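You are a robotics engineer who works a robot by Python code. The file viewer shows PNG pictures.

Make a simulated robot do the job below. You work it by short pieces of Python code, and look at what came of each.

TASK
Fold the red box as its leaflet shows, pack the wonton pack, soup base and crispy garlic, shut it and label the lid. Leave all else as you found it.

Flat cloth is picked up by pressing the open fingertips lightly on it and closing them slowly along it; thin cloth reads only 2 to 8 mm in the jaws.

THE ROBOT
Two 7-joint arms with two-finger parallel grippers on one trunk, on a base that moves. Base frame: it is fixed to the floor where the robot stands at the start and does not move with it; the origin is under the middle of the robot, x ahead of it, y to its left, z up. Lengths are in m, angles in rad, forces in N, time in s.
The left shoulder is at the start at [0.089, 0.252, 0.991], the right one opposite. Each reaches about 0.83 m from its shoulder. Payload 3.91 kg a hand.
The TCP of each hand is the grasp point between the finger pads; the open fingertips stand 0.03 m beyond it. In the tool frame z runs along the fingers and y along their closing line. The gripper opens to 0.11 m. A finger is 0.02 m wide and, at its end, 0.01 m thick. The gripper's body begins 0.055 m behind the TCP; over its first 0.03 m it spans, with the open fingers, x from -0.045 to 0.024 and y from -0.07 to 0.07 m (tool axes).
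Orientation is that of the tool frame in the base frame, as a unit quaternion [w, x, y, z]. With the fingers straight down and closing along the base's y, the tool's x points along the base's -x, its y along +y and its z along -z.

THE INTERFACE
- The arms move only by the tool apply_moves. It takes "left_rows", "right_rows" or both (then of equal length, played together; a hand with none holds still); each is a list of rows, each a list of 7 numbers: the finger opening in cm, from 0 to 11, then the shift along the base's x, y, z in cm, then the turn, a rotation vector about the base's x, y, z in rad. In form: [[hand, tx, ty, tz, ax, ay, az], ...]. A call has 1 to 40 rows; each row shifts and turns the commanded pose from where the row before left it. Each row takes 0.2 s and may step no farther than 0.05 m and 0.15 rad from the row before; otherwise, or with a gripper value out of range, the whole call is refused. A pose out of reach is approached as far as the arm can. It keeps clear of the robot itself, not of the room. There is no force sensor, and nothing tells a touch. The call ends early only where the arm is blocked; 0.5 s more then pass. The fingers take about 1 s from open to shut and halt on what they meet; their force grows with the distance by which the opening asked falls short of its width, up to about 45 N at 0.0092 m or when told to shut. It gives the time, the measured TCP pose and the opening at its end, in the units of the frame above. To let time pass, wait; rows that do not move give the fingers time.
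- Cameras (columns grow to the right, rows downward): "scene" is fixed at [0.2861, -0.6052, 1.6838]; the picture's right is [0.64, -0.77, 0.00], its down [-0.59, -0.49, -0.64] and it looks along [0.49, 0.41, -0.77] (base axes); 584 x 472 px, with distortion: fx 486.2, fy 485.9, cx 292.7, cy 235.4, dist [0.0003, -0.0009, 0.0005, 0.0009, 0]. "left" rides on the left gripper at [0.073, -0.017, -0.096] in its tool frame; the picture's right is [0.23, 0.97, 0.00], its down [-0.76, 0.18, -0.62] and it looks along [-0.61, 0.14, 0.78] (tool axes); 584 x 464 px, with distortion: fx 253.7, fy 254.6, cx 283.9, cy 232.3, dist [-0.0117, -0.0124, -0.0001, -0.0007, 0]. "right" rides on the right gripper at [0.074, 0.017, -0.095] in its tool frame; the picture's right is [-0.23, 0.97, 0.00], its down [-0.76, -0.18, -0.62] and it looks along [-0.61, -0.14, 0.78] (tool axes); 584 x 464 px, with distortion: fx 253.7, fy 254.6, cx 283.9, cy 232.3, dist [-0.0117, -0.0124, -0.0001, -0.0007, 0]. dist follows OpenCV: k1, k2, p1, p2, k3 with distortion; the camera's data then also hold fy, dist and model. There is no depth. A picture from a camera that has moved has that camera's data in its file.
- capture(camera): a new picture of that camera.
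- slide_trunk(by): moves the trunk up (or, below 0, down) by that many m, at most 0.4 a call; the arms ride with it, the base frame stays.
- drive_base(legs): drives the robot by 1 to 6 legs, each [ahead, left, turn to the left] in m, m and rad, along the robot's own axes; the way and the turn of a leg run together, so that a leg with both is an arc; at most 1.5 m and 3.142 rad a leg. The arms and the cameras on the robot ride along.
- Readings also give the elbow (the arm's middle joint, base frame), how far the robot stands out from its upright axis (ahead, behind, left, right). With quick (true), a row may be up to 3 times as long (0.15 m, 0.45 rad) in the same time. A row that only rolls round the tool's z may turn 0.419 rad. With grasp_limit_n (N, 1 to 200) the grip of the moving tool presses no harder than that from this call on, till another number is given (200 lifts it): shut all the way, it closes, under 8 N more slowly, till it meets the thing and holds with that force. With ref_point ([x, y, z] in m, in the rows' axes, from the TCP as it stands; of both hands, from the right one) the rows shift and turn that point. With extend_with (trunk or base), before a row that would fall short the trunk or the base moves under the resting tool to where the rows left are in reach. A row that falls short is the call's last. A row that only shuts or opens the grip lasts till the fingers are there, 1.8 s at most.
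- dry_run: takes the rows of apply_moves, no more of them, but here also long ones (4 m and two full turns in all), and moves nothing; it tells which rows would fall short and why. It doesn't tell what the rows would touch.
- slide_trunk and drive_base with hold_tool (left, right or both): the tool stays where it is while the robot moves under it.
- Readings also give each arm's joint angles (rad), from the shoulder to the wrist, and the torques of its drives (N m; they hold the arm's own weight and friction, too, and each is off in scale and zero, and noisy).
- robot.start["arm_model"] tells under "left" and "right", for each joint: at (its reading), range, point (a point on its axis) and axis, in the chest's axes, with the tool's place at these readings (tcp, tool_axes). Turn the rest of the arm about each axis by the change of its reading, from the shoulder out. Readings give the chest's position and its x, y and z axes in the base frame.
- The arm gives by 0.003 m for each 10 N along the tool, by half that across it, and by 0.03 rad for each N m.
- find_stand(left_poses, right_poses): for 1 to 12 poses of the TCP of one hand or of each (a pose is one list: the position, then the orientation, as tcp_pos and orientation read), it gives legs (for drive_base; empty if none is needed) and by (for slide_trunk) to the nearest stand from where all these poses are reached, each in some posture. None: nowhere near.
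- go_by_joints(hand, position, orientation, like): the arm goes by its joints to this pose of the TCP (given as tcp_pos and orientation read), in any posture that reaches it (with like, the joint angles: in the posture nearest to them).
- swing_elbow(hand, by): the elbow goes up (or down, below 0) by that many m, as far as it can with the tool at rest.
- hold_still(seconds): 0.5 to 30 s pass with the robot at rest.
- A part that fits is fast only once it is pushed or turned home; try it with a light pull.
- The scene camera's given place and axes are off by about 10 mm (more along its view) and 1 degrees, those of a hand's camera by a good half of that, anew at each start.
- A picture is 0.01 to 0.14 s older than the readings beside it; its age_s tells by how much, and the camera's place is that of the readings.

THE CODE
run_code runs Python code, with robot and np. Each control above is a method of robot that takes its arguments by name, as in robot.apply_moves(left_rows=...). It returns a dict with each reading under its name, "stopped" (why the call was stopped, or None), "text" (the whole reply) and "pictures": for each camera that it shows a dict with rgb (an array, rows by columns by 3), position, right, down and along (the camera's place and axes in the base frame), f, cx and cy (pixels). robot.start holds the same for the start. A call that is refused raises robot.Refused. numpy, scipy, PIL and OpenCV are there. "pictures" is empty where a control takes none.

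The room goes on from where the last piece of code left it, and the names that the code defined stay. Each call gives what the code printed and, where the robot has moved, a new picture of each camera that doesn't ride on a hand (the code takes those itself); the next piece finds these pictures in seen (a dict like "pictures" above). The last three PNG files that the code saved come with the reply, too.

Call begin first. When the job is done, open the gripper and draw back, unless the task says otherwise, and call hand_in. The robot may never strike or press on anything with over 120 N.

Request:
begin()

```text
The code runs in /workdir/runs/start0.
time: 0.0
left_tcp_pos: [0.3671, 0.2816, 1.0242]
left_orientation: [0.0, 0.0, 1.0, 0.0]
left_finger_gap: 0.1104
left_joint angles: [0.473, 2.251, 0.665, 2.152, 2.361, -1.522, 0.852]
left_joint torques: [7.81, 7.33, 4.47, -4.93, 0.12, -0.02, -0.03]
left_elbow: [0.1488, 0.4993, 1.2078]
right_tcp_pos: [0.3643, -0.0273, 1.0072]
right_orientation: [0.0, 0.0, 1.0, 0.001]
right_finger_gap: 0.1102
right_joint angles: [2.449, 0.262, -1.15, 1.946, -1.15, 1.911, -1.332]
right_joint torques: [13.33, 1.19, 6.29, -3.32, 0.17, 0.22, -0.13]
right_elbow: [0.4014, -0.313, 1.0846]
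trunk travel left (down, up): [-0.25, 0.264]
robot x, y, heading: [0.0014, -0.0009, -0.001]
stands out: [0.475, 0.321, 0.578, 0.377]
chest position: [0.0725, 0.0007, 1.0033]
chest axes: [[0.8068, 0.0, -0.5908], [0.0, 1.0, 0.0], [0.5908, 0.0, 0.8068]]
at 0 s; pictures: scene
```

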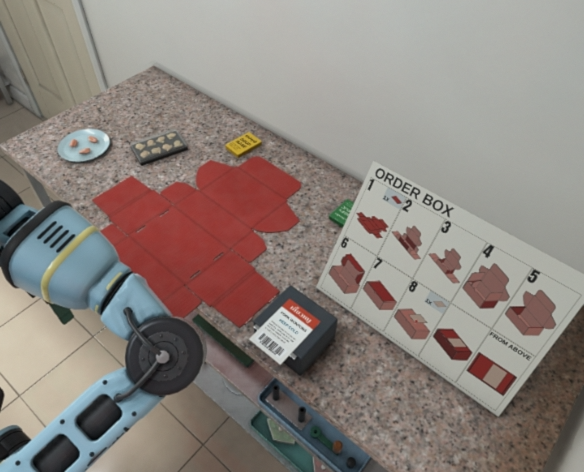

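```python
from PIL import Image
import json
def save(p,name,scale=1):
    im=Image.fromarray(p['rgb'])
    if scale!=1: im=im.resize((int(im.width*scale),int(im.height*scale)),Image.LANCZOS)
    im.save(name)
print(robot.start.keys())
print(robot.start['arm_model'])
s=robot.start['pictures']['scene']
print({k:v for k,v in s.items() if k!='rgb'})
save(s,'s.png',2.5)
for c in ['left','right']:
    r=robot.capture(camera=c)
    p=r['pictures'][c]
    print({k:v for k,v in p.items() if k!='rgb'})
    save(p,c+'.png',2)
```

```text
dict_keys(['stopped', 'text', 'time', 'left_tcp_pos', 'left_orientation', 'left_finger_gap', 'left_joint angles', 'left_joint torques', 'left_elbow', 'right_tcp_pos', 'right_orientation', 'right_finger_gap', 'right_joint angles', 'right_joint torques', 'right_elbow', 'trunk travel left (down, up)', 'robot x, y, heading', 'stands out', 'chest position', 'chest axes', 'pictures', 'arm_model'])
{'left': {'at': [0.47316, 2.25095, 0.6641, 2.15164, 2.36161, -1.52105, 0.8512], 'range': [[-1.15192, 2.96706], [-0.40143, 2.56563], [-2.56563, 2.56563], [0.03491, 2.51327], [-2.86234, 2.86234], [-2.00713, 2.00713], [-3.00197, 3.00197]], 'point': [[0.02, 0.182, 0.0], [0.02, 0.252, 0.0], [-0.0086, 0.3296, 0.0559], [-0.0609, 0.4991, 0.2098], [-0.005, 0.4385, 0.2712], [0.1121, 0.2816, 0.3442], [0.1446, 0.2816, 0.2998]], 'axis': [[0.0, -1.0, 0.0], [0.8901, 0.0, 0.4557], [0.2866, -0.7775, -0.5598], [0.8277, 0.4952, -0.2641], [-0.5606, 0.7507, -0.3494], [-0.6061, -0.6595, -0.4446], [-0.5914, -0.0001, 0.8064]], 'slides': [False, False, False, False, False, False, False], 'tcp': [0.2244, 0.2816, 0.1909], 'tool_axes': [[-0.8064, -0.0007, -0.5914], [-0.0006, 1.0, -0.0003], [0.5914, 0.0001, -0.8064]]}, 'right': {'at': [2.44835, 0.2618, -1.15087, 1.94587, -1.15087, 1.91131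, -1.33116], 'range': [[-1.15192, 2.96706], [-0.40143, 2.56563], [-2.56563, 2.56563], [0.03491, 2.51327], [-2.86234, 2.86234], [-2.00713, 2.00713], [-3.00197, 3.00197]], 'point': [[0.02, -0.182, 0.0], [0.02, -0.252, 0.0], [0.0816, -0.2778, 0.0742], [0.2205, -0.3117, 0.2605], [0.1989, -0.2192, 0.2998], [0.12, -0.028, 0.3289], [0.1525, -0.0279, 0.2846]], 'axis': [[0.0, -1.0, 0.0], [0.7692, 0.0, -0.639], [0.6172, -0.2588, 0.743], [-0.7698, -0.3938, 0.5023], [-0.3775, 0.9155, 0.1393], [-0.7839, -0.2358, -0.5744], [0.5908, 0.0016, -0.8068]], 'slides': [False, False, False, False, False, False, False], 'tcp': [0.2323, -0.0277, 0.1756], 'tool_axes': [[-0.8068, 0.0016, -0.5908], [0.0003, 1.0, 0.0023], [0.5908, 0.0016, -0.8068]]}}
{'position': array([ 0.2861, -0.6052,  1.6838]), 'right': array([ 0.6418, -0.7669,  0.    ]), 'down': array([-0.5877, -0.4918, -0.6425]), 'along': array([ 0.4927,  0.4123, -0.7663]), 'f': 486.2, 'cx': 292.7, 'cy': 235.4, 'fy': 485.9, 'dist': array([ 0.0003, -0.0009,  0.0005,  0.0009,  0.    ]), 'model': 'radial', 'age_s': 0.127}
{'position': array([0.2933, 0.2653, 1.12  ]), 'right': array([-0.2281,  0.9737, -0.0011]), 'down': array([0.7605, 0.1788, 0.6242]), 'along': array([ 0.6079,  0.1416, -0.7813]), 'f': 253.7, 'cx': 283.9, 'cy': 232.3, 'fy': 254.6, 'dist': array([-0.0117, -0.0124, -0.0001, -0.0007,  0.    ]), 'model': 'radial', 'age_s': 0.125}
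{'position': array([ 0.2904, -0.01  ,  1.1031]), 'right': array([0.2295, 0.9733, 0.0029]), 'down': array([ 0.7609, -0.1812,  0.623 ]), 'along': array([ 0.607 , -0.1407, -0.7822]), 'f': 253.7, 'cx': 283.9, 'cy': 232.3, 'fy': 254.6, 'dist': array([-0.0117, -0.0124, -0.0001, -0.0007,  0.    ]), 'model': 'radial', 'age_s': 0.125}
at 0 s; pictures: s.png, left.png, right.png
```

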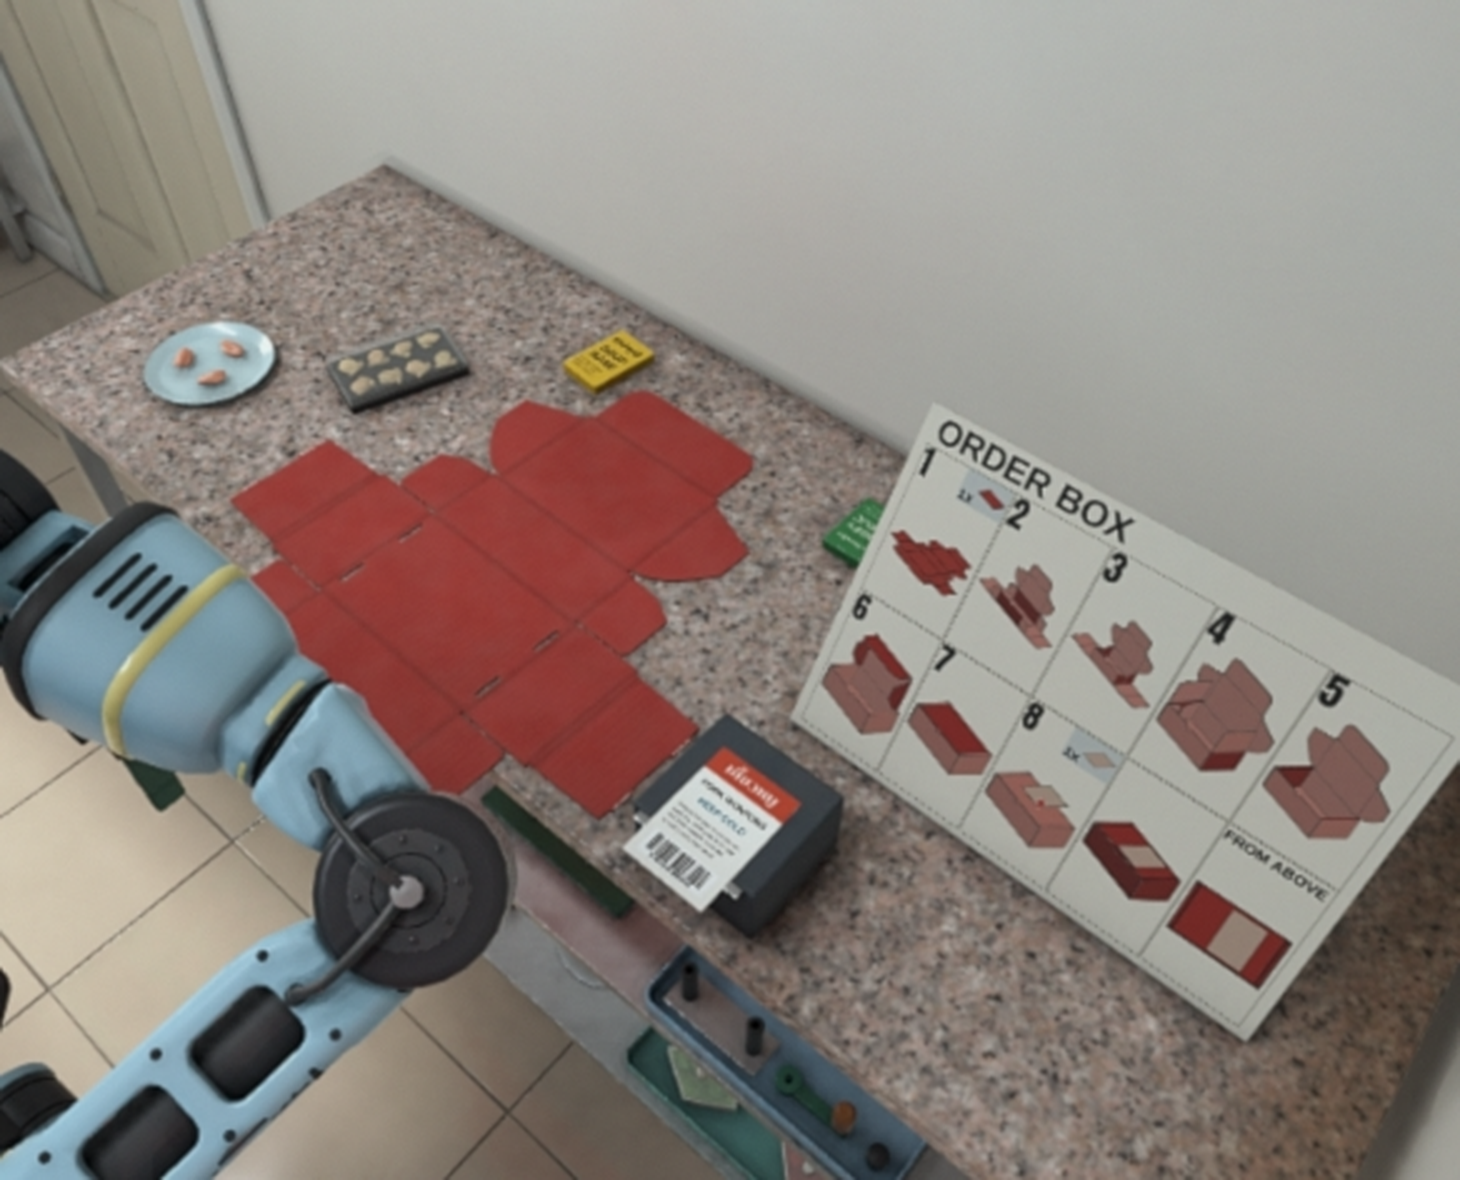

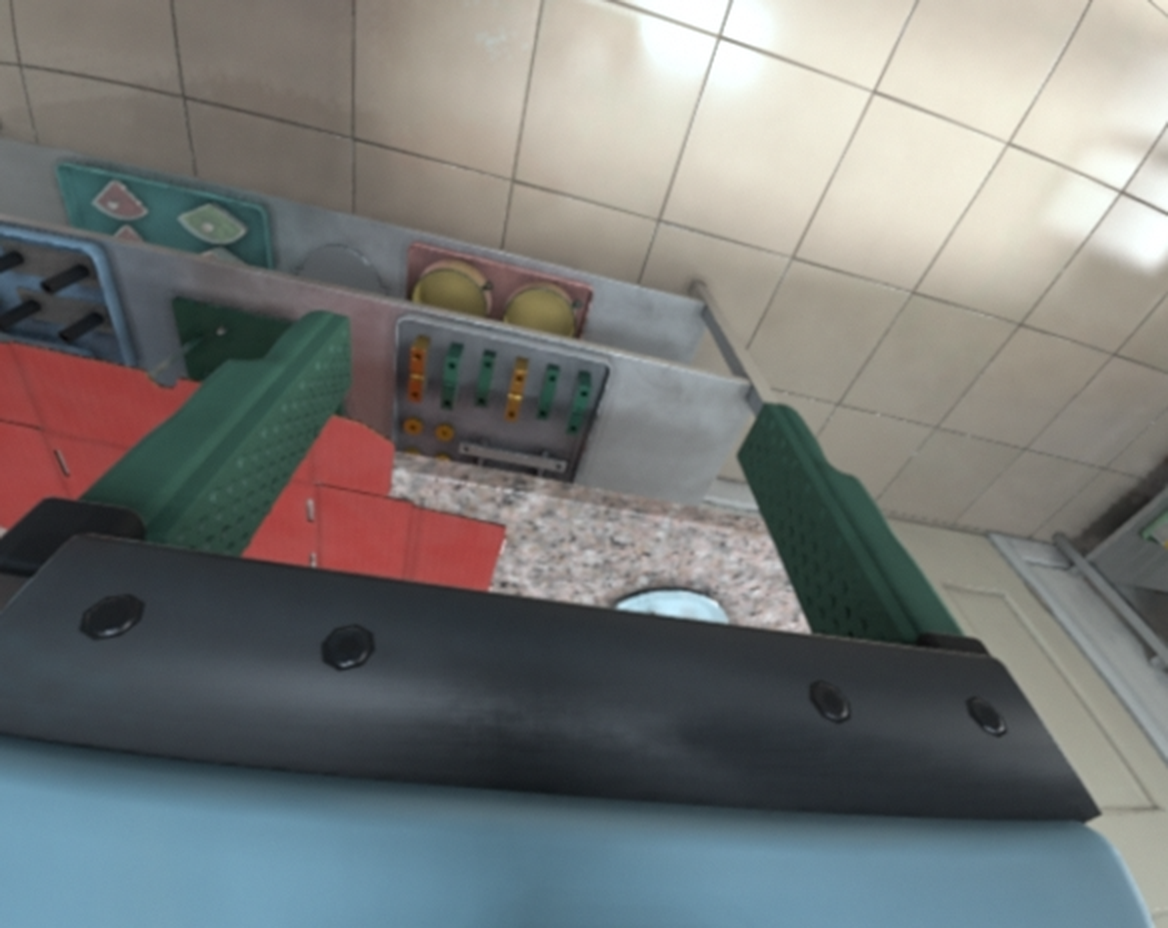

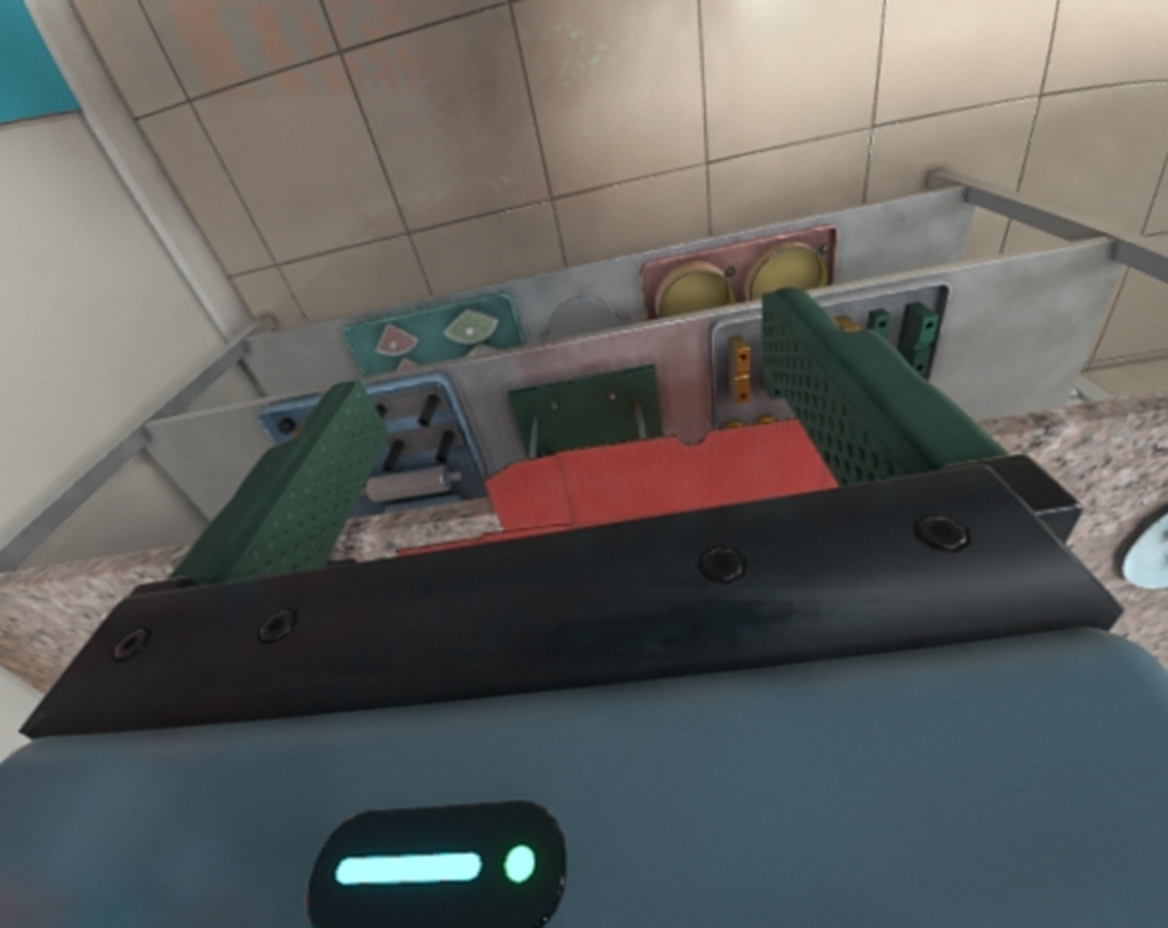

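```python
import time, cv2
rgb=s['rgb']
src=np.float32([[935,403],[1475,690],[1250,1037],[792,717]])/2.5
dst=np.float32([[0,0],[1500,0],[1500,1000],[0,1000]])
H=cv2.getPerspectiveTransform(src,dst)
w=cv2.warpPerspective(rgb,H,(1500,1000),flags=cv2.INTER_CUBIC)
Image.fromarray(w).save('leaf.png')
```

```text
at 0 s; pictures: leaf.png
```

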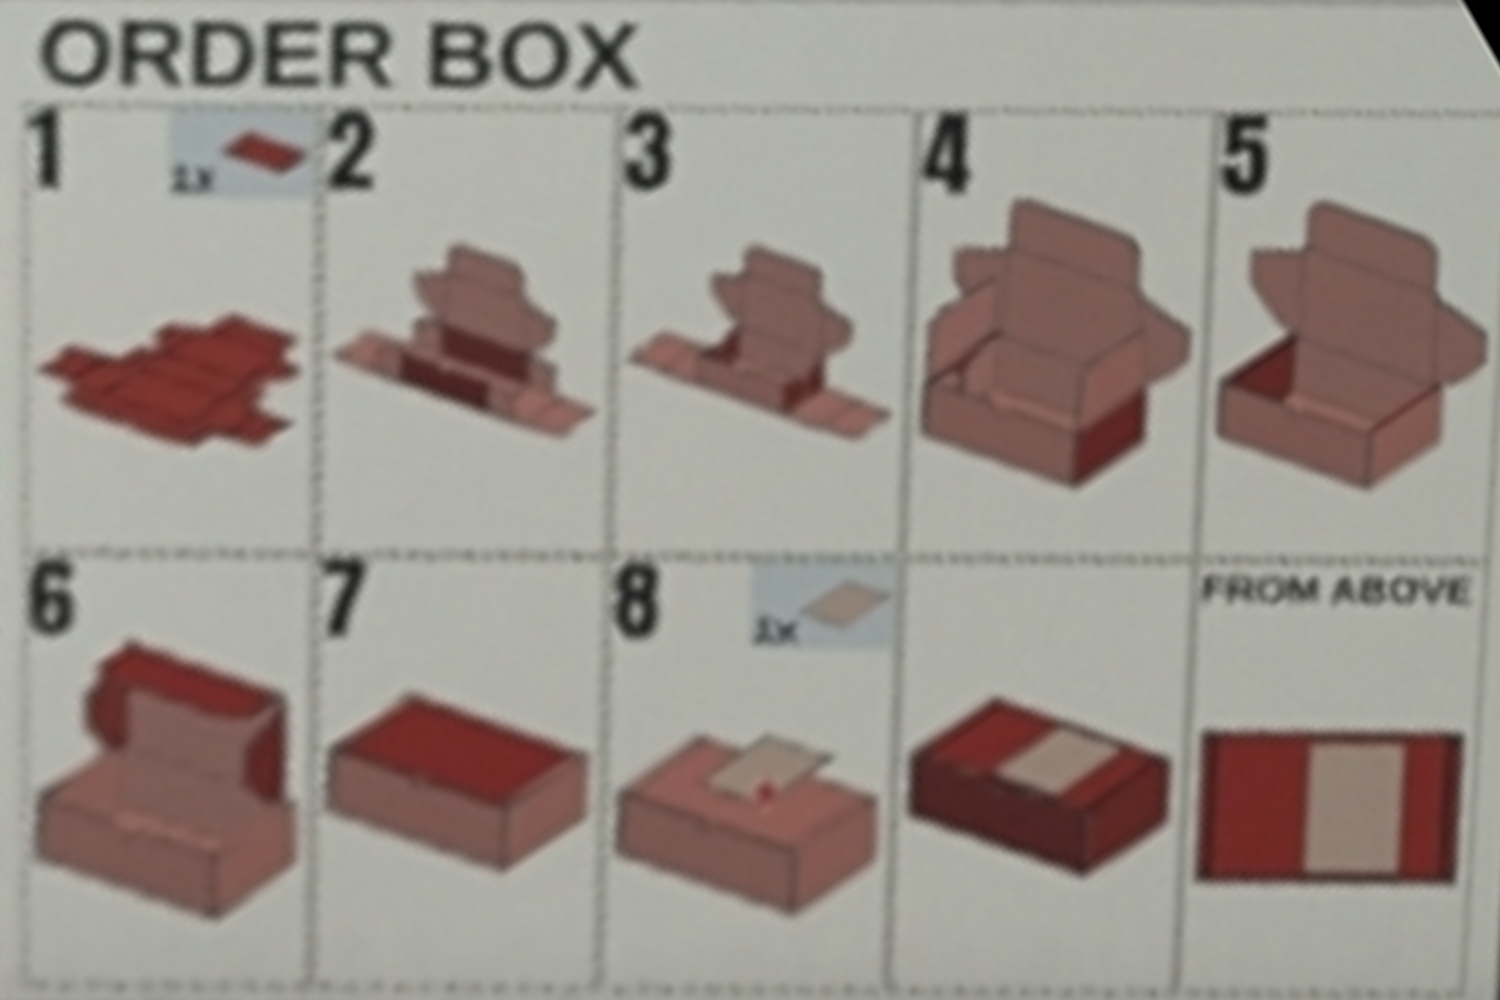

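```python
from scipy.spatial.transform import Rotation as Rot, Slerp
np.set_printoptions(precision=4,suppress=True,linewidth=160)
def Kof(p): return np.array([[p['f'],0,p['cx']],[0,p.get('fy',p['f']),p['cy']],[0,0,1]])
def Rof(p): return np.stack([p['right'],p['down'],p['along']],1)
def ray(p,uv):
    n=cv2.undistortPoints(np.array(uv,float).reshape(-1,1,2),Kof(p),np.array(p['dist'],float)).reshape(-1,2)
    d=np.c_[n,np.ones(len(n))]@Rof(p).T
    return (d/np.linalg.norm(d,axis=1,keepdims=True)).squeeze()
def onz(p,uv,z):
    d=np.atleast_2d(ray(p,uv)); t=(z-p['position'][2])/d[:,2]
    return (p['position']+d*t[:,None]).squeeze()
def proj(p,X):
    X=np.atleast_2d(np.array(X,float)); c=(X-p['position'])@Rof(p)
    x=c[:,0]/c[:,2]; y=c[:,1]/c[:,2]; k1,k2,p1,p2,k3=p['dist']; r2=x*x+y*y
    r2c=np.minimum(r2,2.5)
    f=1+k1*r2c+k2*r2c**2+k3*r2c**3
    xd=x*f+2*p1*x*y+p2*(r2+2*x*x); yd=y*f+p1*(r2+2*y*y)+2*p2*x*y
    out=np.c_[xd*p['f']+p['cx'],yd*p['fy']+p['cy']]
    out[c[:,2]<=1e-3]=-1e4
    return out.squeeze()
def tri(obs):
    A=np.zeros((3,3));b=np.zeros(3)
    for p,uv in obs:
        d=ray(p,uv);M=np.eye(3)-np.outer(d,d);A+=M;b+=M@p['position']
    X=np.linalg.solve(A,b)
    return X,[float(np.linalg.norm(proj(p,X)-np.array(uv))) for p,uv in obs]
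pl=robot.capture(camera='left')['pictures']['left']; pr=robot.capture(camera='right')['pictures']['right']
print(tri([(s,(353/2.5,572/2.5)),(pl,(311/2,510/2))]))
print(tri([(s,(487/2.5,686/2.5)),(pl,(62/2,463/2))]))
print(tri([(s,(232/2.5,498/2.5)),(pl,(505/2,525/2))]))
print(tri([(pr,(692/2,444/2)),(pl,(168/2,387/2))]))
def ortho(p,z,x0,x1,y0,y1,res=0.001):
    xs=np.arange(x1,x0,-res); ys=np.arange(y1,y0,-res)
    Y,X=np.meshgrid(ys,xs)
    uv=proj(p,np.c_[X.ravel(),Y.ravel(),np.full(X.size,z)]).reshape(*X.shape,2).astype(np.float32)
    return cv2.remap(p['rgb'],uv[...,0],uv[...,1],cv2.INTER_CUBIC)
def grid(im,x0,x1,y0,y1,res,step=0.05):
    im=im.copy(); ov=im.copy()
    for x in np.arange(np.ceil(x0/step)*step,x1,step):
        r=int(round((x1-x)/res)); cv2.line(ov,(0,r),(im.shape[1],r),(0,255,255),1)
    for y in np.arange(np.ceil(y0/step)*step,y1,step):
        c=int(round((y1-y)/res)); cv2.line(ov,(c,0),(c,im.shape[0]),(0,255,255),1)
    im=cv2.addWeighted(im,0.75,ov,0.25,0)
    for x in np.arange(np.ceil(x0/step)*step,x1,step):
        r=int(round((x1-x)/res)); cv2.putText(im,'%.2f'%x,(2,r-2),0,0.45,(255,255,0),1)
    for y in np.arange(np.ceil(y0/step)*step,y1,step):
        c=int(round((y1-y)/res)); cv2.putText(im,'%.2f'%y,(c+2,12),0,0.4,(255,255,0),1)
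    return im
```

```text
(array([0.6189, 0.1311, 0.8298]), [2.7642717588271273, 3.9642400268929254])
(array([ 0.6132, -0.0554,  0.8269]), [1.9994775600307404, 2.807317254440458])
(array([0.599 , 0.2868, 0.8353]), [4.19186168391122, 6.249849798221528])
(array([0.5298, 0.0292, 0.8046]), [2.9335340805716483, 3.0148674907504334])
at 0 s; pictures: none, as the robot has not moved
```

```python
b=(0.45,1.25,-0.8,0.75)
im=grid(ortho(s,0.828,*b,0.001),*b,0.001)
Image.fromarray(im).save('o.png')
```

```text
at 0 s; pictures: o.png
```

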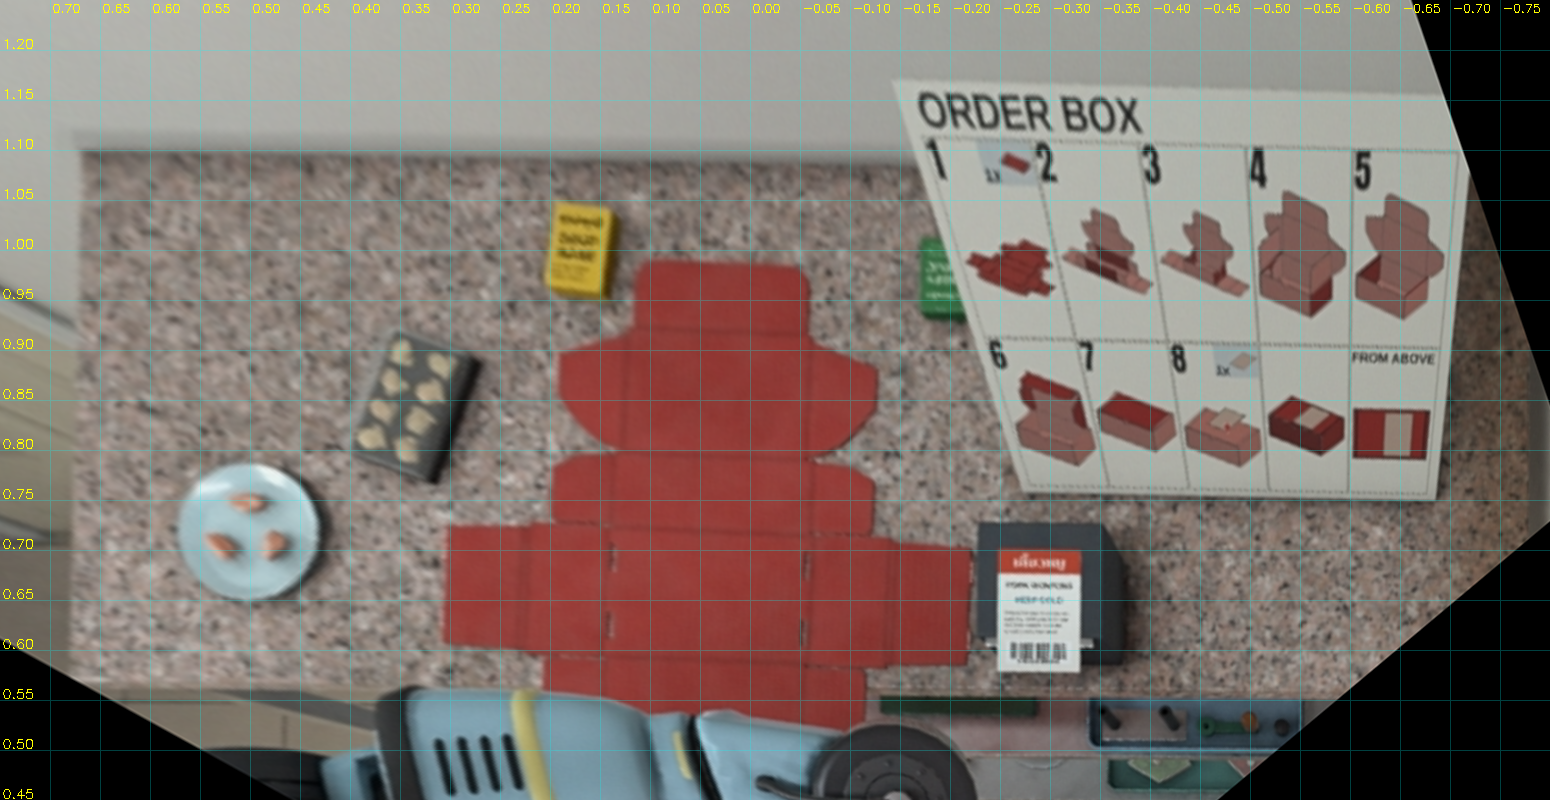

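```python
def q2R(q): return Rot.from_quat([q[1],q[2],q[3],q[0]]).as_matrix()
def R2q(R):
    q=Rot.from_matrix(R).as_quat(); return [float(q[3]),float(q[0]),float(q[1]),float(q[2])]
def RX(a): return Rot.from_rotvec([np.radians(a),0,0]).as_matrix()
def RY(a): return Rot.from_rotvec([0,np.radians(a),0]).as_matrix()
def RZ(a): return Rot.from_rotvec([0,0,np.radians(a)]).as_matrix()
def RA(ax,a):
    ax=np.array(ax,float); return Rot.from_rotvec(ax/np.linalg.norm(ax)*np.radians(a)).as_matrix()
DOWN=np.diag([-1.,1,-1])
def V(*a): return np.array(a,float)
ST={'last':robot.start}
CMD={h:[np.array(robot.start[h+'_tcp_pos']),q2R(robot.start[h+'_orientation']),11.0] for h in('left','right')}
def meas(h): r=ST['last']; return np.array(r[h+'_tcp_pos']),q2R(r[h+'_orientation'])
def sync(h=None):
    for k in ([h] if h else ['left','right']):
        CMD[k][0],CMD[k][1]=meas(k)
def status(hs=('left','right')):
    r=ST['last']
    for h in hs:
        p,R=meas(h)
        print(h,'p',p,'err mm',np.round((p-CMD[h][0])*1000,1),'rot err',np.round(np.degrees(Rot.from_matrix(R@CMD[h][1].T).as_rotvec()),1),'gap',r[h+'_finger_gap'],'q',r[h+'_joint angles'],'elbow',r[h+'_elbow'])
def mkrows(paths,step=0.03,astep=0.12):
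    # paths: {hand:[(p,R,g),...]} equal length; None entries hold
    cur={h:[CMD[h][0].copy(),CMD[h][1].copy(),CMD[h][2]] for h in paths}
    rows={h:[] for h in paths}; poses={h:[] for h in paths}
    N=len(next(iter(paths.values())))
    for i in range(N):
        tg={};n=1
        for h in paths:
            w=paths[h][i] or (None,None,None)
            w=tuple(w)+(None,)*(3-len(w))
            p=cur[h][0] if w[0] is None else np.array(w[0],float)
            R=cur[h][1] if w[1] is None else w[1]
            g=cur[h][2] if w[2] is None else w[2]
            rv=Rot.from_matrix(R@cur[h][1].T).as_rotvec()
            n=max(n,int(np.ceil(np.linalg.norm(p-cur[h][0])/step-1e-6)),int(np.ceil(np.linalg.norm(rv)/astep-1e-6)))
            tg[h]=(p,R,g,rv)
        for h in paths:
            p,R,g,rv=tg[h]; dp=(p-cur[h][0])/n
            for k in range(n):
                gg=cur[h][2]+(g-cur[h][2])*(k+1)/n
                rows[h].append([float(min(11,max(0,gg)))]+list(map(float,dp*100))+list(map(float,rv/n)))
                poses[h].append([cur[h][0]+dp*(k+1),Rot.from_rotvec(rv*(k+1)/n).as_matrix()@cur[h][1],gg])
            cur[h]=[p,R,g]
    return rows,poses
def play(paths,step=0.03,astep=0.12,quiet=False,**kw):
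    rows,poses=mkrows(paths,step,astep)
    n=len(next(iter(rows.values())))
    for i in range(0,n,40):
        r=robot.apply_moves(**{h+'_rows':rows[h][i:i+40] for h in rows},**kw)
        ST['last']=r
        for h in rows: CMD[h]=list(poses[h][min(n,i+40)-1])
        if r['stopped']:
            print('STOPPED',r['stopped']); status(list(rows)); sync(); return False
    if not quiet: status(list(rows))
    return True
def go(h,p=None,R=None,g=None,**kw): return play({h:[(p,R,g)]},**kw)
def dry(paths):
    rows,poses=mkrows(paths,0.3,0.6)
    r=robot.dry_run(**{h+'_rows':rows[h] for h in rows}); print(r['text'])
    return r
def cap(c,name=None,scale=2,flip=None):
    p=robot.capture(camera=c)['pictures'][c]
    if name: 
        save(p,name,scale)
    return p
r=dry({'left':[(V(0.45,0.25,1.12),DOWN),(V(0.60,0.12,1.10),DOWN)],'right':[(V(0.40,-0.15,1.12),DOWN),(V(0.45,-0.30,1.12),DOWN)]})
print(r.keys())
```

```text
left hand would fall short: row 2 (row 2: joint 2, 6 at its end (1 is at the shoulder); short by 0.124 m and 0.0 rad; another posture of the arm reaches the last pose; with extend_with the robot looks for a place from which the rows are in reach)
right hand would fall short: row 1, 2 (row 1: the arm would meet the robot's body; short by 0.092 m and 0.0 rad; another posture of the arm reaches the last pose; with extend_with the robot looks for a place from which the rows are in reach)
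dict_keys(['stopped', 'text', 'left hand would fall short', 'right hand would fall short', 'pictures'])
at 0 s; pictures: scene
```

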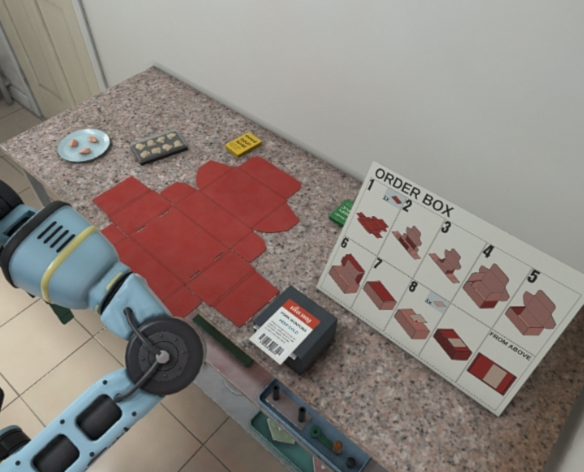

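```python
AM=robot.start['arm_model']
def chest(r=None):
    r=r or ST['last']; return np.array(r['chest position']),np.array(r['chest axes']).T
def rodr(a,t):
    K=np.array([[0,-a[2],a[1]],[a[2],0,-a[0]],[-a[1],a[0],0]]); return np.eye(3)+np.sin(t)*K+(1-np.cos(t))*K@K
MOD={}
for h in AM:
    m=AM[h]; ax=np.array(m['axis']); ax/=np.linalg.norm(ax,axis=1,keepdims=True)
    MOD[h]=dict(at=np.array(m['at']),rng=np.array(m['range']),pt=np.array(m['point']),ax=ax,tcp=np.array(m['tcp']),T=np.array(m['tool_axes']))
def fk(h,q,ch=None,full=False,tr=False):
    m=MOD[h]; c,C=ch or chest()
    R=C.copy(); t=c.copy(); pts=[];axs=[]
    for i in range(7):
        pts.append(R@m['pt'][i]+t); axs.append(R@m['ax'][i])
        Ri=rodr(m['ax'][i],q[i]-m['at'][i]); t=t+R@(m['pt'][i]-Ri@m['pt'][i]); R=R@Ri
    p=R@m['tcp']+t; Rt=R@(m['T'].T)
    return (p,Rt,np.array(pts),np.array(axs)) if full else (p,Rt)
for h in AM:
    print(fk(h,robot.start[h+'_joint angles'],full=True))
    print(fk(h,np.zeros(7),ch=(np.zeros(3),np.eye(3)),full=True))
r=robot.slide_trunk(by=0.2); ST['last']=r; print(r['text']); sync()
```

```text
(array([0.3662, 0.2823, 1.0248]), array([[-1.    , -0.0006,  0.0009],
       [-0.0007,  1.    ,  0.0014],
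       [-0.0009,  0.0014, -1.    ]]), array([[0.0886, 0.1827, 0.9915],
       [0.0886, 0.2527, 0.9915],
       [0.0986, 0.3303, 1.0535],
       [0.1473, 0.4998, 1.2086],
       [0.2287, 0.4391, 1.2251],
       [0.3661, 0.2821, 1.2148],
       [0.3661, 0.2822, 1.1598]]), array([[ 0.    , -1.    ,  0.    ],
       [ 0.9874,  0.    , -0.1584],
       [-0.0996, -0.7775, -0.621 ],
       [ 0.5124,  0.4949, -0.7018],
       [-0.6582,  0.7513,  0.0492],
       [-0.7522, -0.6589, -0.0016],
       [-0.0009, -0.0014,  1.    ]]))
(array([ 0.0198,  0.2518, -0.83  ]), array([[-1.    ,  0.    ,  0.    ],
       [-0.    ,  1.    , -0.0001],
       [-0.    , -0.0001, -1.    ]]), array([[ 0.02  ,  0.182 ,  0.    ],
       [ 0.02  ,  0.252 ,  0.    ],
       [ 0.02  ,  0.252 , -0.0998],
       [ 0.05  ,  0.252 , -0.3327],
       [ 0.0199,  0.2519, -0.431 ],
       [ 0.0199,  0.2519, -0.64  ],
       [ 0.0199,  0.2518, -0.695 ]]), array([[ 0.    , -1.    ,  0.    ],
       [ 1.    ,  0.    ,  0.    ],
       [-0.    ,  0.    ,  1.    ],
       [ 0.    , -1.    ,  0.0001],
       [-0.0001,  0.0001,  1.    ],
       [-0.0001, -1.    ,  0.0001],
       [-0.    ,  0.0001,  1.    ]]))
(array([ 0.3635, -0.027 ,  1.0082]), array([[-1.    ,  0.0003,  0.0001],
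       [ 0.0003,  1.    ,  0.0025],
       [-0.0001,  0.0026, -1.    ]]), array([[ 0.0886, -0.1813,  0.9915],
       [ 0.0886, -0.2513,  0.9915],
       [ 0.1822, -0.2771,  1.015 ],
       [ 0.4042, -0.3111,  1.0834],
       [ 0.41  , -0.2186,  1.128 ],
       [ 0.3634, -0.0275,  1.1982],
       [ 0.3635, -0.0273,  1.1432]]), array([[ 0.    , -1.    ,  0.    ],
       [ 0.2437,  0.    , -0.9698],
       [ 0.9367, -0.259 ,  0.2354],
       [-0.3251, -0.3946,  0.8594],
       [-0.2227,  0.9152,  0.336 ],
       [-0.9717, -0.2362, -0.0006],
       [ 0.0001,  0.0025, -1.    ]]))
(array([ 0.0199, -0.2519, -0.83  ]), array([[-1.    ,  0.0001,  0.0001],
       [ 0.0001,  1.    ,  0.0001],
       [-0.0001,  0.0002, -1.    ]]), array([[ 0.02  , -0.182 ,  0.    ],
       [ 0.02  , -0.252 ,  0.    ],
       [ 0.02  , -0.252 , -0.0998],
       [ 0.05  , -0.252 , -0.3328],
       [ 0.0199, -0.2519, -0.4311],
       [ 0.0199, -0.2519, -0.6399],
       [ 0.0199, -0.2519, -0.6949]]), array([[ 0.    , -1.    ,  0.    ],
       [-1.    ,  0.    , -0.    ],
       [ 0.0001,  0.    , -1.    ],
       [-0.    , -1.    , -0.    ],
       [ 0.0002, -0.    , -1.    ],
       [-0.0001, -1.    , -0.    ],
       [ 0.0001,  0.0001, -1.    ]]))
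time: 3.0
left_tcp_pos: [0.3675, 0.2822, 1.225]
left_orientation: [-0.001, 0.0, 1.0, 0.0]
left_finger_gap: 0.1104
left_joint angles: [0.162, 2.379, 0.576, 2.021, 2.391, -1.442, 0.723]
left_joint torques: [9.66, 5.71, 4.69, -5.2, 0.13, -0.05, 0.01]
left_elbow: [0.1243, 0.4712, 1.4322]
right_tcp_pos: [0.3656, -0.0267, 1.2067]
right_orientation: [-0.003, 0.001, 1.0, 0.001]
right_finger_gap: 0.1102
right_joint angles: [2.096, 0.234, -1.098, 1.82, -1.262, 2.012, -1.443]
right_joint torques: [14.8, 0.74, 6.74, -2.55, 0.23, 0.29, -0.11]
right_elbow: [0.3702, -0.3026, 1.2563]
trunk travel left (down, up): [-0.45, 0.064]
robot x, y, heading: [0.0015, -0.0009, -0.001]
stands out: [0.444, 0.28, 0.55, 0.368]
chest position: [0.0293, 0.0008, 1.1972]
chest axes: [[0.9342, -0.0001, -0.3567], [0.0, 1.0, -0.0001], [0.3567, 0.0001, 0.9342]]
at 3 s; pictures: scene
```

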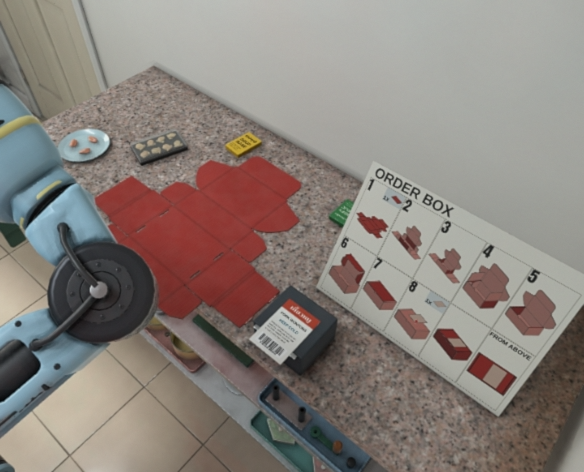

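```python
def ik(h,p,R,q0,ch=None,it=60,null=0.0):
    m=MOD[h]; q=np.array(q0,float); lo=m['rng'][:,0]+0.02; hi=m['rng'][:,1]-0.02; mid=(lo+hi)/2
    ch=ch or chest()
    for k in range(it):
        pp,RR,pts,axs=fk(h,q,ch,True)
        e=np.r_[p-pp,0.3*cv2.Rodrigues(R@RR.T)[0].ravel()]
        J=np.r_[np.cross(axs,pp-pts).T,0.3*axs.T]
        Ji=J.T@np.linalg.inv(J@J.T+1e-4*np.eye(6))
        dq=Ji@e
        if null and k<it-8:
            u=(q-mid)/((hi-lo)/2); dq+=(np.eye(7)-Ji@J)@(-null*u**5)
        n=np.abs(dq).max()
        if n>0.4: dq*=0.4/n
        q=np.clip(q+dq,lo,hi)
        if np.linalg.norm(e)<2e-4 and (not null or k>=it-8): break
    return q,np.linalg.norm(e)
def margin(h,q):
    m=MOD[h]; return np.minimum(q-m['rng'][:,0],m['rng'][:,1]-q)
def iks(h,p,R,ch=None,n=14,seed=0):
    rg=np.random.default_rng(seed); m=MOD[h]; out=[]
    for i in range(n):
        q0=rg.uniform(m['rng'][:,0],m['rng'][:,1])*0.7
        q,e=ik(h,p,R,q0,ch,it=60,null=0.3)
        if e<2e-3 and not any(np.abs(q-o[1]).max()<0.3 for o in out):
            out.append((margin(h,q).min(),q,fk(h,q,ch,True)[2][3]))
    out.sort(key=lambda o:-o[0]); return out
t=time.time()
c,C=chest()
for h,y in(('left',0.12),('right',-0.05)):
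  for p,R in [(V(0.65,y,0.87),DOWN),(V(0.62,y,1.05),DOWN)]:
    print(h,p)
    for o in iks(h,p,R,(c+V(0.17,0,0),C)): print('  ',np.round(o[0],2),np.round(o[1],2),np.round(o[2],2))
print(time.time()-t)
```

```text
left [0.65 0.12 0.87]
   0.66 [ 1.77  0.51 -1.74  1.69 -1.75  1.34 -1.93] [0.52 0.39 1.13]
   0.26 [ 1.32  0.45 -1.13  1.69  1.03 -1.75  1.06] [0.48 0.37 1.02]
left [0.62 0.12 1.05]
   0.49 [ 2.15  0.57 -1.68  1.88 -1.4   1.52 -1.85] [0.51 0.41 1.25]
   0.45 [ 2.11  0.57 -1.64  1.88  1.72 -1.56  1.3 ] [0.51 0.41 1.24]
right [ 0.65 -0.05  0.87]
   0.67 [ 1.78  0.32 -1.76  1.58 -1.72  1.34 -1.85] [ 0.54 -0.33  1.13]
   0.41 [ 1.52  0.32 -1.41  1.58  1.18 -1.59  1.22] [ 0.52 -0.33  1.06]
right [ 0.62 -0.05  1.05]
   0.51 [ 2.16  0.37 -1.69  1.77 -1.38  1.5  -1.77] [ 0.53 -0.35  1.26]
   0.41 [ 2.05  0.38 -1.56  1.77  1.69 -1.6   1.39] [ 0.54 -0.35  1.23]
2.3073060512542725
at 3 s; pictures: none, as the robot has not moved
```

```python
def gj(h,p,R,like=None):
    kw={} if like is None else {'like':[float(x) for x in like]}
    r=robot.go_by_joints(hand=h,position=[float(x) for x in p],orientation=R2q(R),**kw); ST['last']=r
    if r['stopped']: print('STOPPED',r['stopped']); sync(h)
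    else: CMD[h][0]=np.array(p,float); CMD[h][1]=R
    status([h]); return r
QN=[1.9,0.6,-1.7,1.9,-1.6,1.5,-1.9]
go('right',V(0.38,-0.2,1.10),DOWN)
q,e=ik('left',V(0.38,0.25,1.10),DOWN,QN,null=0.3); print(q,e)
r=gj('left',V(0.38,0.25,1.10),DOWN,q)
print(r['text'])
pl=cap('left','left.png'); pr=cap('right','right.png')
```

```text
right p [ 0.3799 -0.2014  1.1009] err mm [-0.1 -1.4  0.9] rot err [ 0.  -0.3  0.1] gap 0.1102 q [2.112, 0.876, -1.445, 2.182, -1.328, 1.717, -1.81] elbow [0.2769, -0.4925, 1.238]
[ 2.2206  1.0291 -1.576   2.1933 -1.3062  1.68   -1.9634] 4.4407660899348496e-05
left p [0.3806 0.2507 1.0996] err mm [ 0.6  0.7 -0.4] rot err [-0.1  0.   0. ] gap 0.1104 q [2.231, 1.025, -1.599, 2.19, -1.306, 1.665, -1.965] elbow [0.2366, 0.5219, 1.2539]
time: 11.0
left_tcp_pos: [0.3806, 0.2507, 1.0996]
left_orientation: [0.0, 0.0, 1.0, -0.001]
left_finger_gap: 0.1104
left_joint angles: [2.231, 1.025, -1.599, 2.19, -1.306, 1.665, -1.965]
left_joint torques: [12.9, -2.17, 6.18, -1.9, 0.1, 0.03, -0.02]
left_elbow: [0.2366, 0.5219, 1.2539]
right_tcp_pos: [0.3807, -0.1999, 1.1014]
right_orientation: [0.003, 0.0, 1.0, -0.001]
right_finger_gap: 0.1102
right_joint angles: [2.112, 0.874, -1.456, 2.182, -1.33, 1.712, -1.81]
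right_joint torques: [12.54, -0.04, 6.62, -2.44, 0.15, 0.23, -0.1]
right_elbow: [0.2791, -0.4888, 1.2421]
trunk travel left (down, up): [-0.45, 0.064]
robot x, y, heading: [0.0014, -0.0009, -0.001]
stands out: [0.428, 0.28, 0.585, 0.555]
chest position: [0.0274, -0.0011, 1.2014]
chest axes: [[0.9374, 0.0, -0.3483], [0.0, 1.0, -0.0001], [0.3483, 0.0001, 0.9374]]
at 11 s; pictures: scene, left.png, right.png
```

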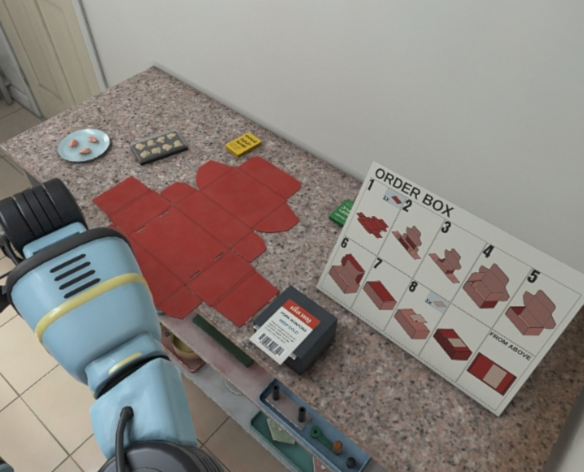

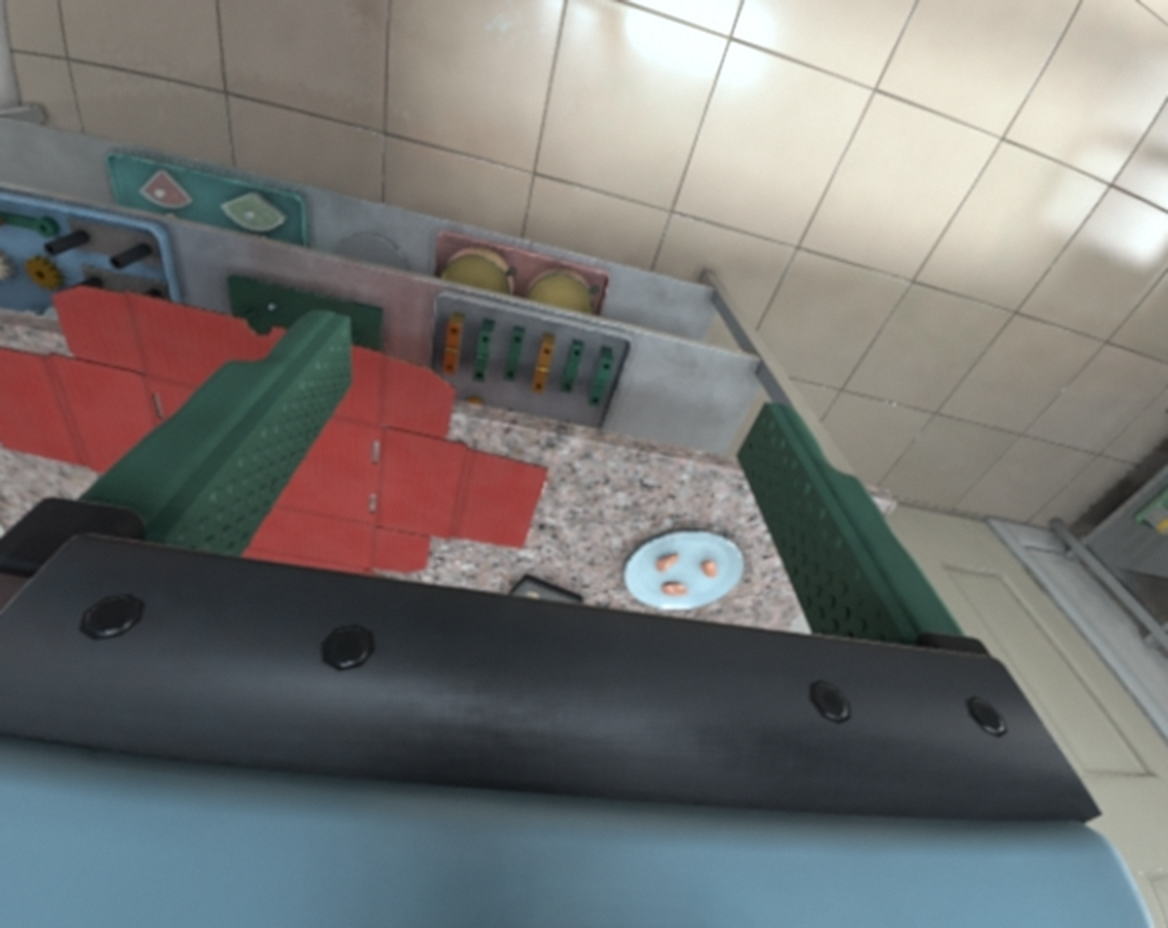

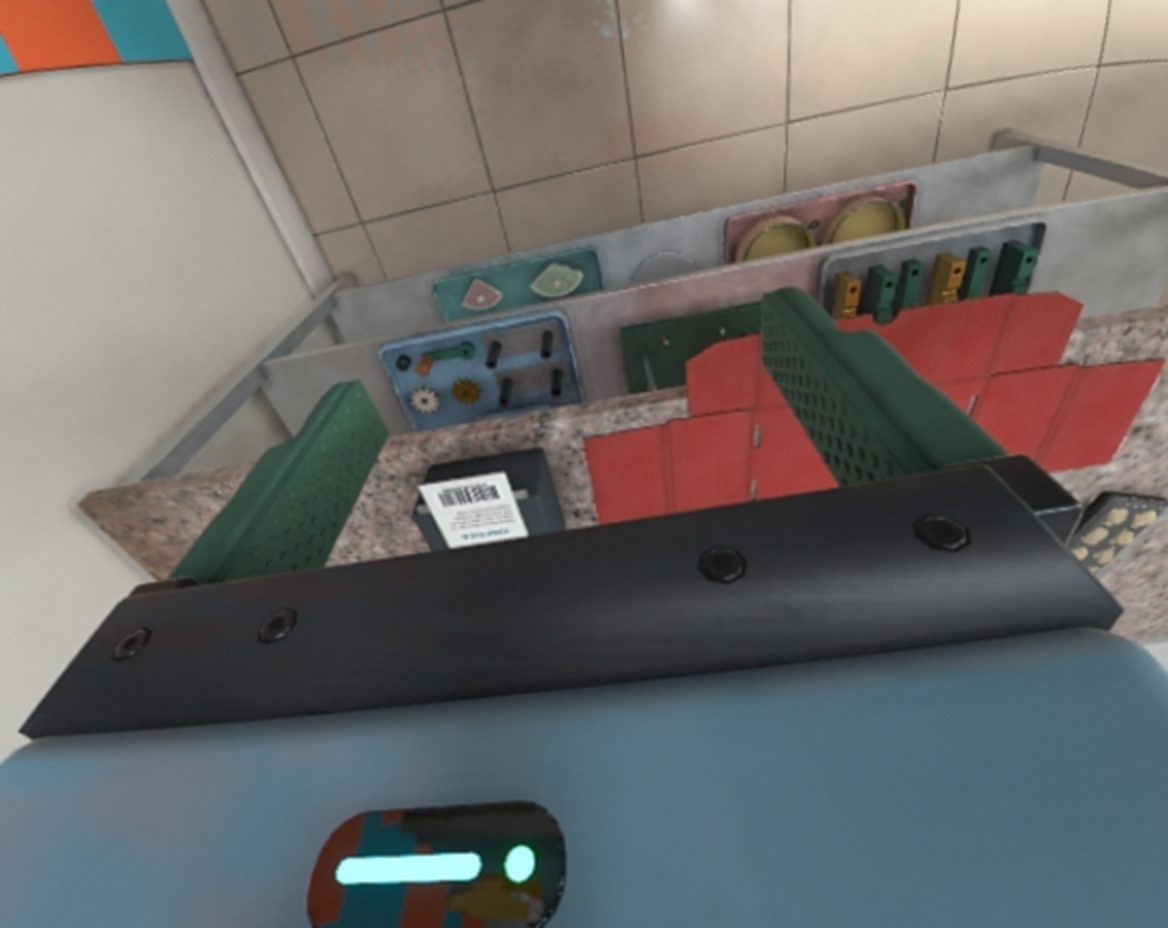

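```python
def saveflip(p,name,scale=2,rows=330):
    im=Image.fromarray(np.ascontiguousarray(p['rgb'][:rows][::-1,::-1]))
    im.resize((int(im.width*scale),int(im.height*scale)),Image.LANCZOS).save(name)
dry({'right':[(V(0.36,-0.2,1.05),RY(35)@DOWN)]})
go('right',V(0.36,-0.2,1.05),RY(35)@DOWN)
pb=cap('right'); saveflip(pb,'a.png')
go('right',V(0.38,-0.2,1.10),DOWN)
R=RX(50)@RZ(90)@DOWN
dry({'right':[(V(0.38,-0.05,1.12),R)]})
```

```text
every row is in reach
right p [ 0.3603 -0.2013  1.0517] err mm [ 0.3 -1.3  1.7] rot err [-0.3 -0.3 -0. ] gap 0.1102 q [1.946, 0.775, -1.552, 1.888, -0.991, 1.848, -1.939] elbow [0.3088, -0.4614, 1.1982]
right p [ 0.3786 -0.201   1.1026] err mm [-1.4 -1.   2.6] rot err [-0.1 -0.5  0. ] gap 0.1102 q [2.11, 0.874, -1.449, 2.182, -1.33, 1.716, -1.81] elbow [0.2799, -0.4886, 1.2408]
right hand would fall short: row 3 (row 3: joint 7 at its end (1 is at the shoulder); short by 0.025 m and 0.279 rad; another posture of the arm reaches the last pose; with extend_with the robot looks for a place from which the rows are in reach)
at 14 s; pictures: scene, a.png
```

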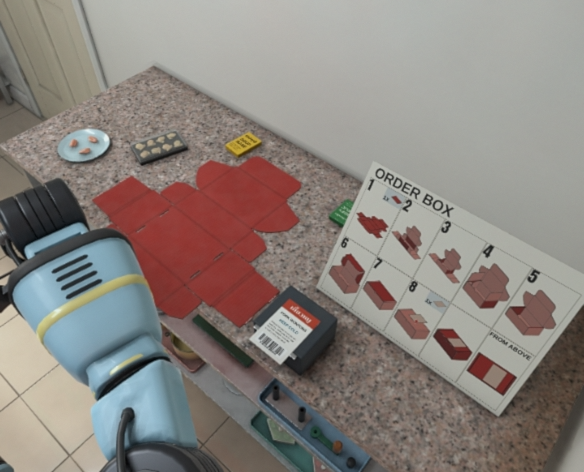

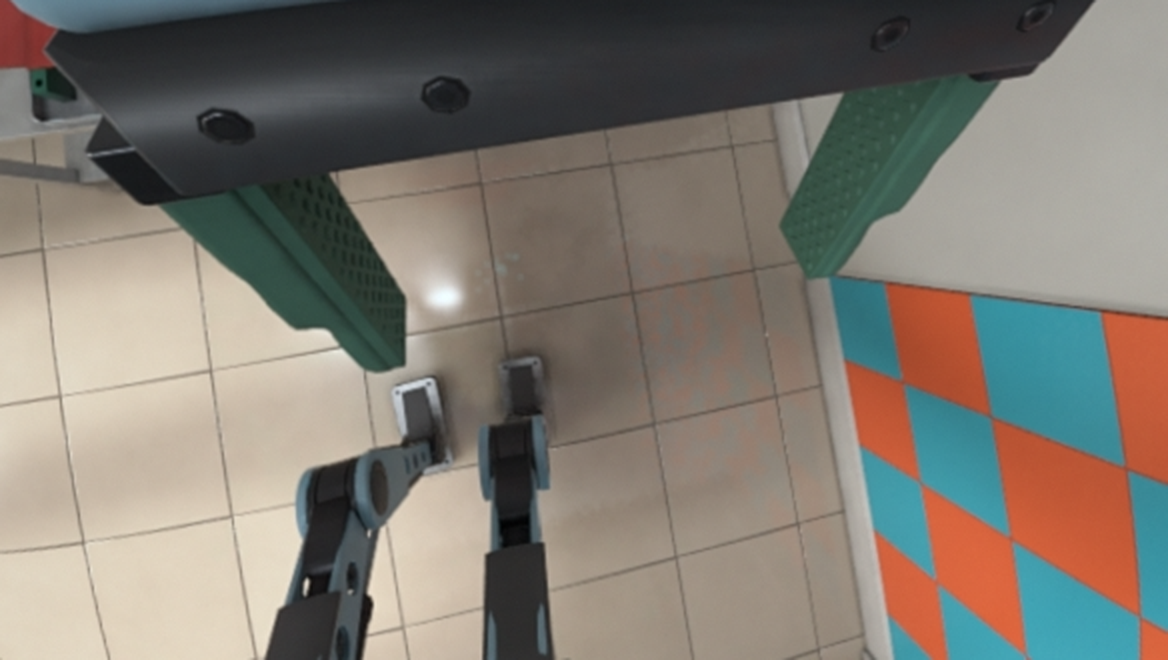

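```python
def unflip(uv,scale=2,rows=330): return np.array([583-(uv[0]+.5)/scale+.5,rows-1-(uv[1]+.5)/scale+.5])
print(onz(pb,unflip((520,357)),0.01),onz(pb,unflip((415,380)),0.01))
d=ray(pb,unflip((335,460))); 
for y in (0.12,0.15,0.18): print(pb['position']+d*(y-pb['position'][1])/d[1])
r=robot.drive_base(legs=[[0.17,0.04,0]]); ST['last']=r; print(r['text']); sync()
```

```text
[ 0.093  -0.1137  0.01  ] [0.0937 0.1142 0.01  ]
[0.1111 0.12   0.4451]
[0.0872 0.15   0.3732]
[0.0634 0.18   0.3013]
time: 16.2
left_tcp_pos: [0.5485, 0.2887, 1.1004]
left_orientation: [0.001, 0.001, 1.0, 0.0]
left_finger_gap: 0.1104
left_joint angles: [2.232, 1.026, -1.597, 2.192, -1.307, 1.667, -1.963]
left_joint torques: [12.57, -2.14, 6.26, -1.78, 0.08, -0.03, -0.04]
left_elbow: [0.4041, 0.5574, 1.2558]
right_tcp_pos: [0.546, -0.1635, 1.102]
right_orientation: [0.002, 0.001, 1.0, 0.0]
right_finger_gap: 0.1102
right_joint angles: [2.108, 0.876, -1.449, 2.182, -1.328, 1.716, -1.81]
right_joint torques: [12.37, -0.8, 6.46, -2.62, 0.16, 0.16, -0.12]
right_elbow: [0.4432, -0.45, 1.2427]
trunk travel left (down, up): [-0.451, 0.063]
robot x, y, heading: [0.1679, 0.0364, -0.011]
stands out: [0.428, 0.28, 0.585, 0.556]
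chest position: [0.1949, 0.0397, 1.1995]
chest axes: [[0.9373, -0.0025, -0.3485], [0.0027, 1.0, 0.0002], [0.3485, -0.0011, 0.9373]]
at 16 s; pictures: scene
```

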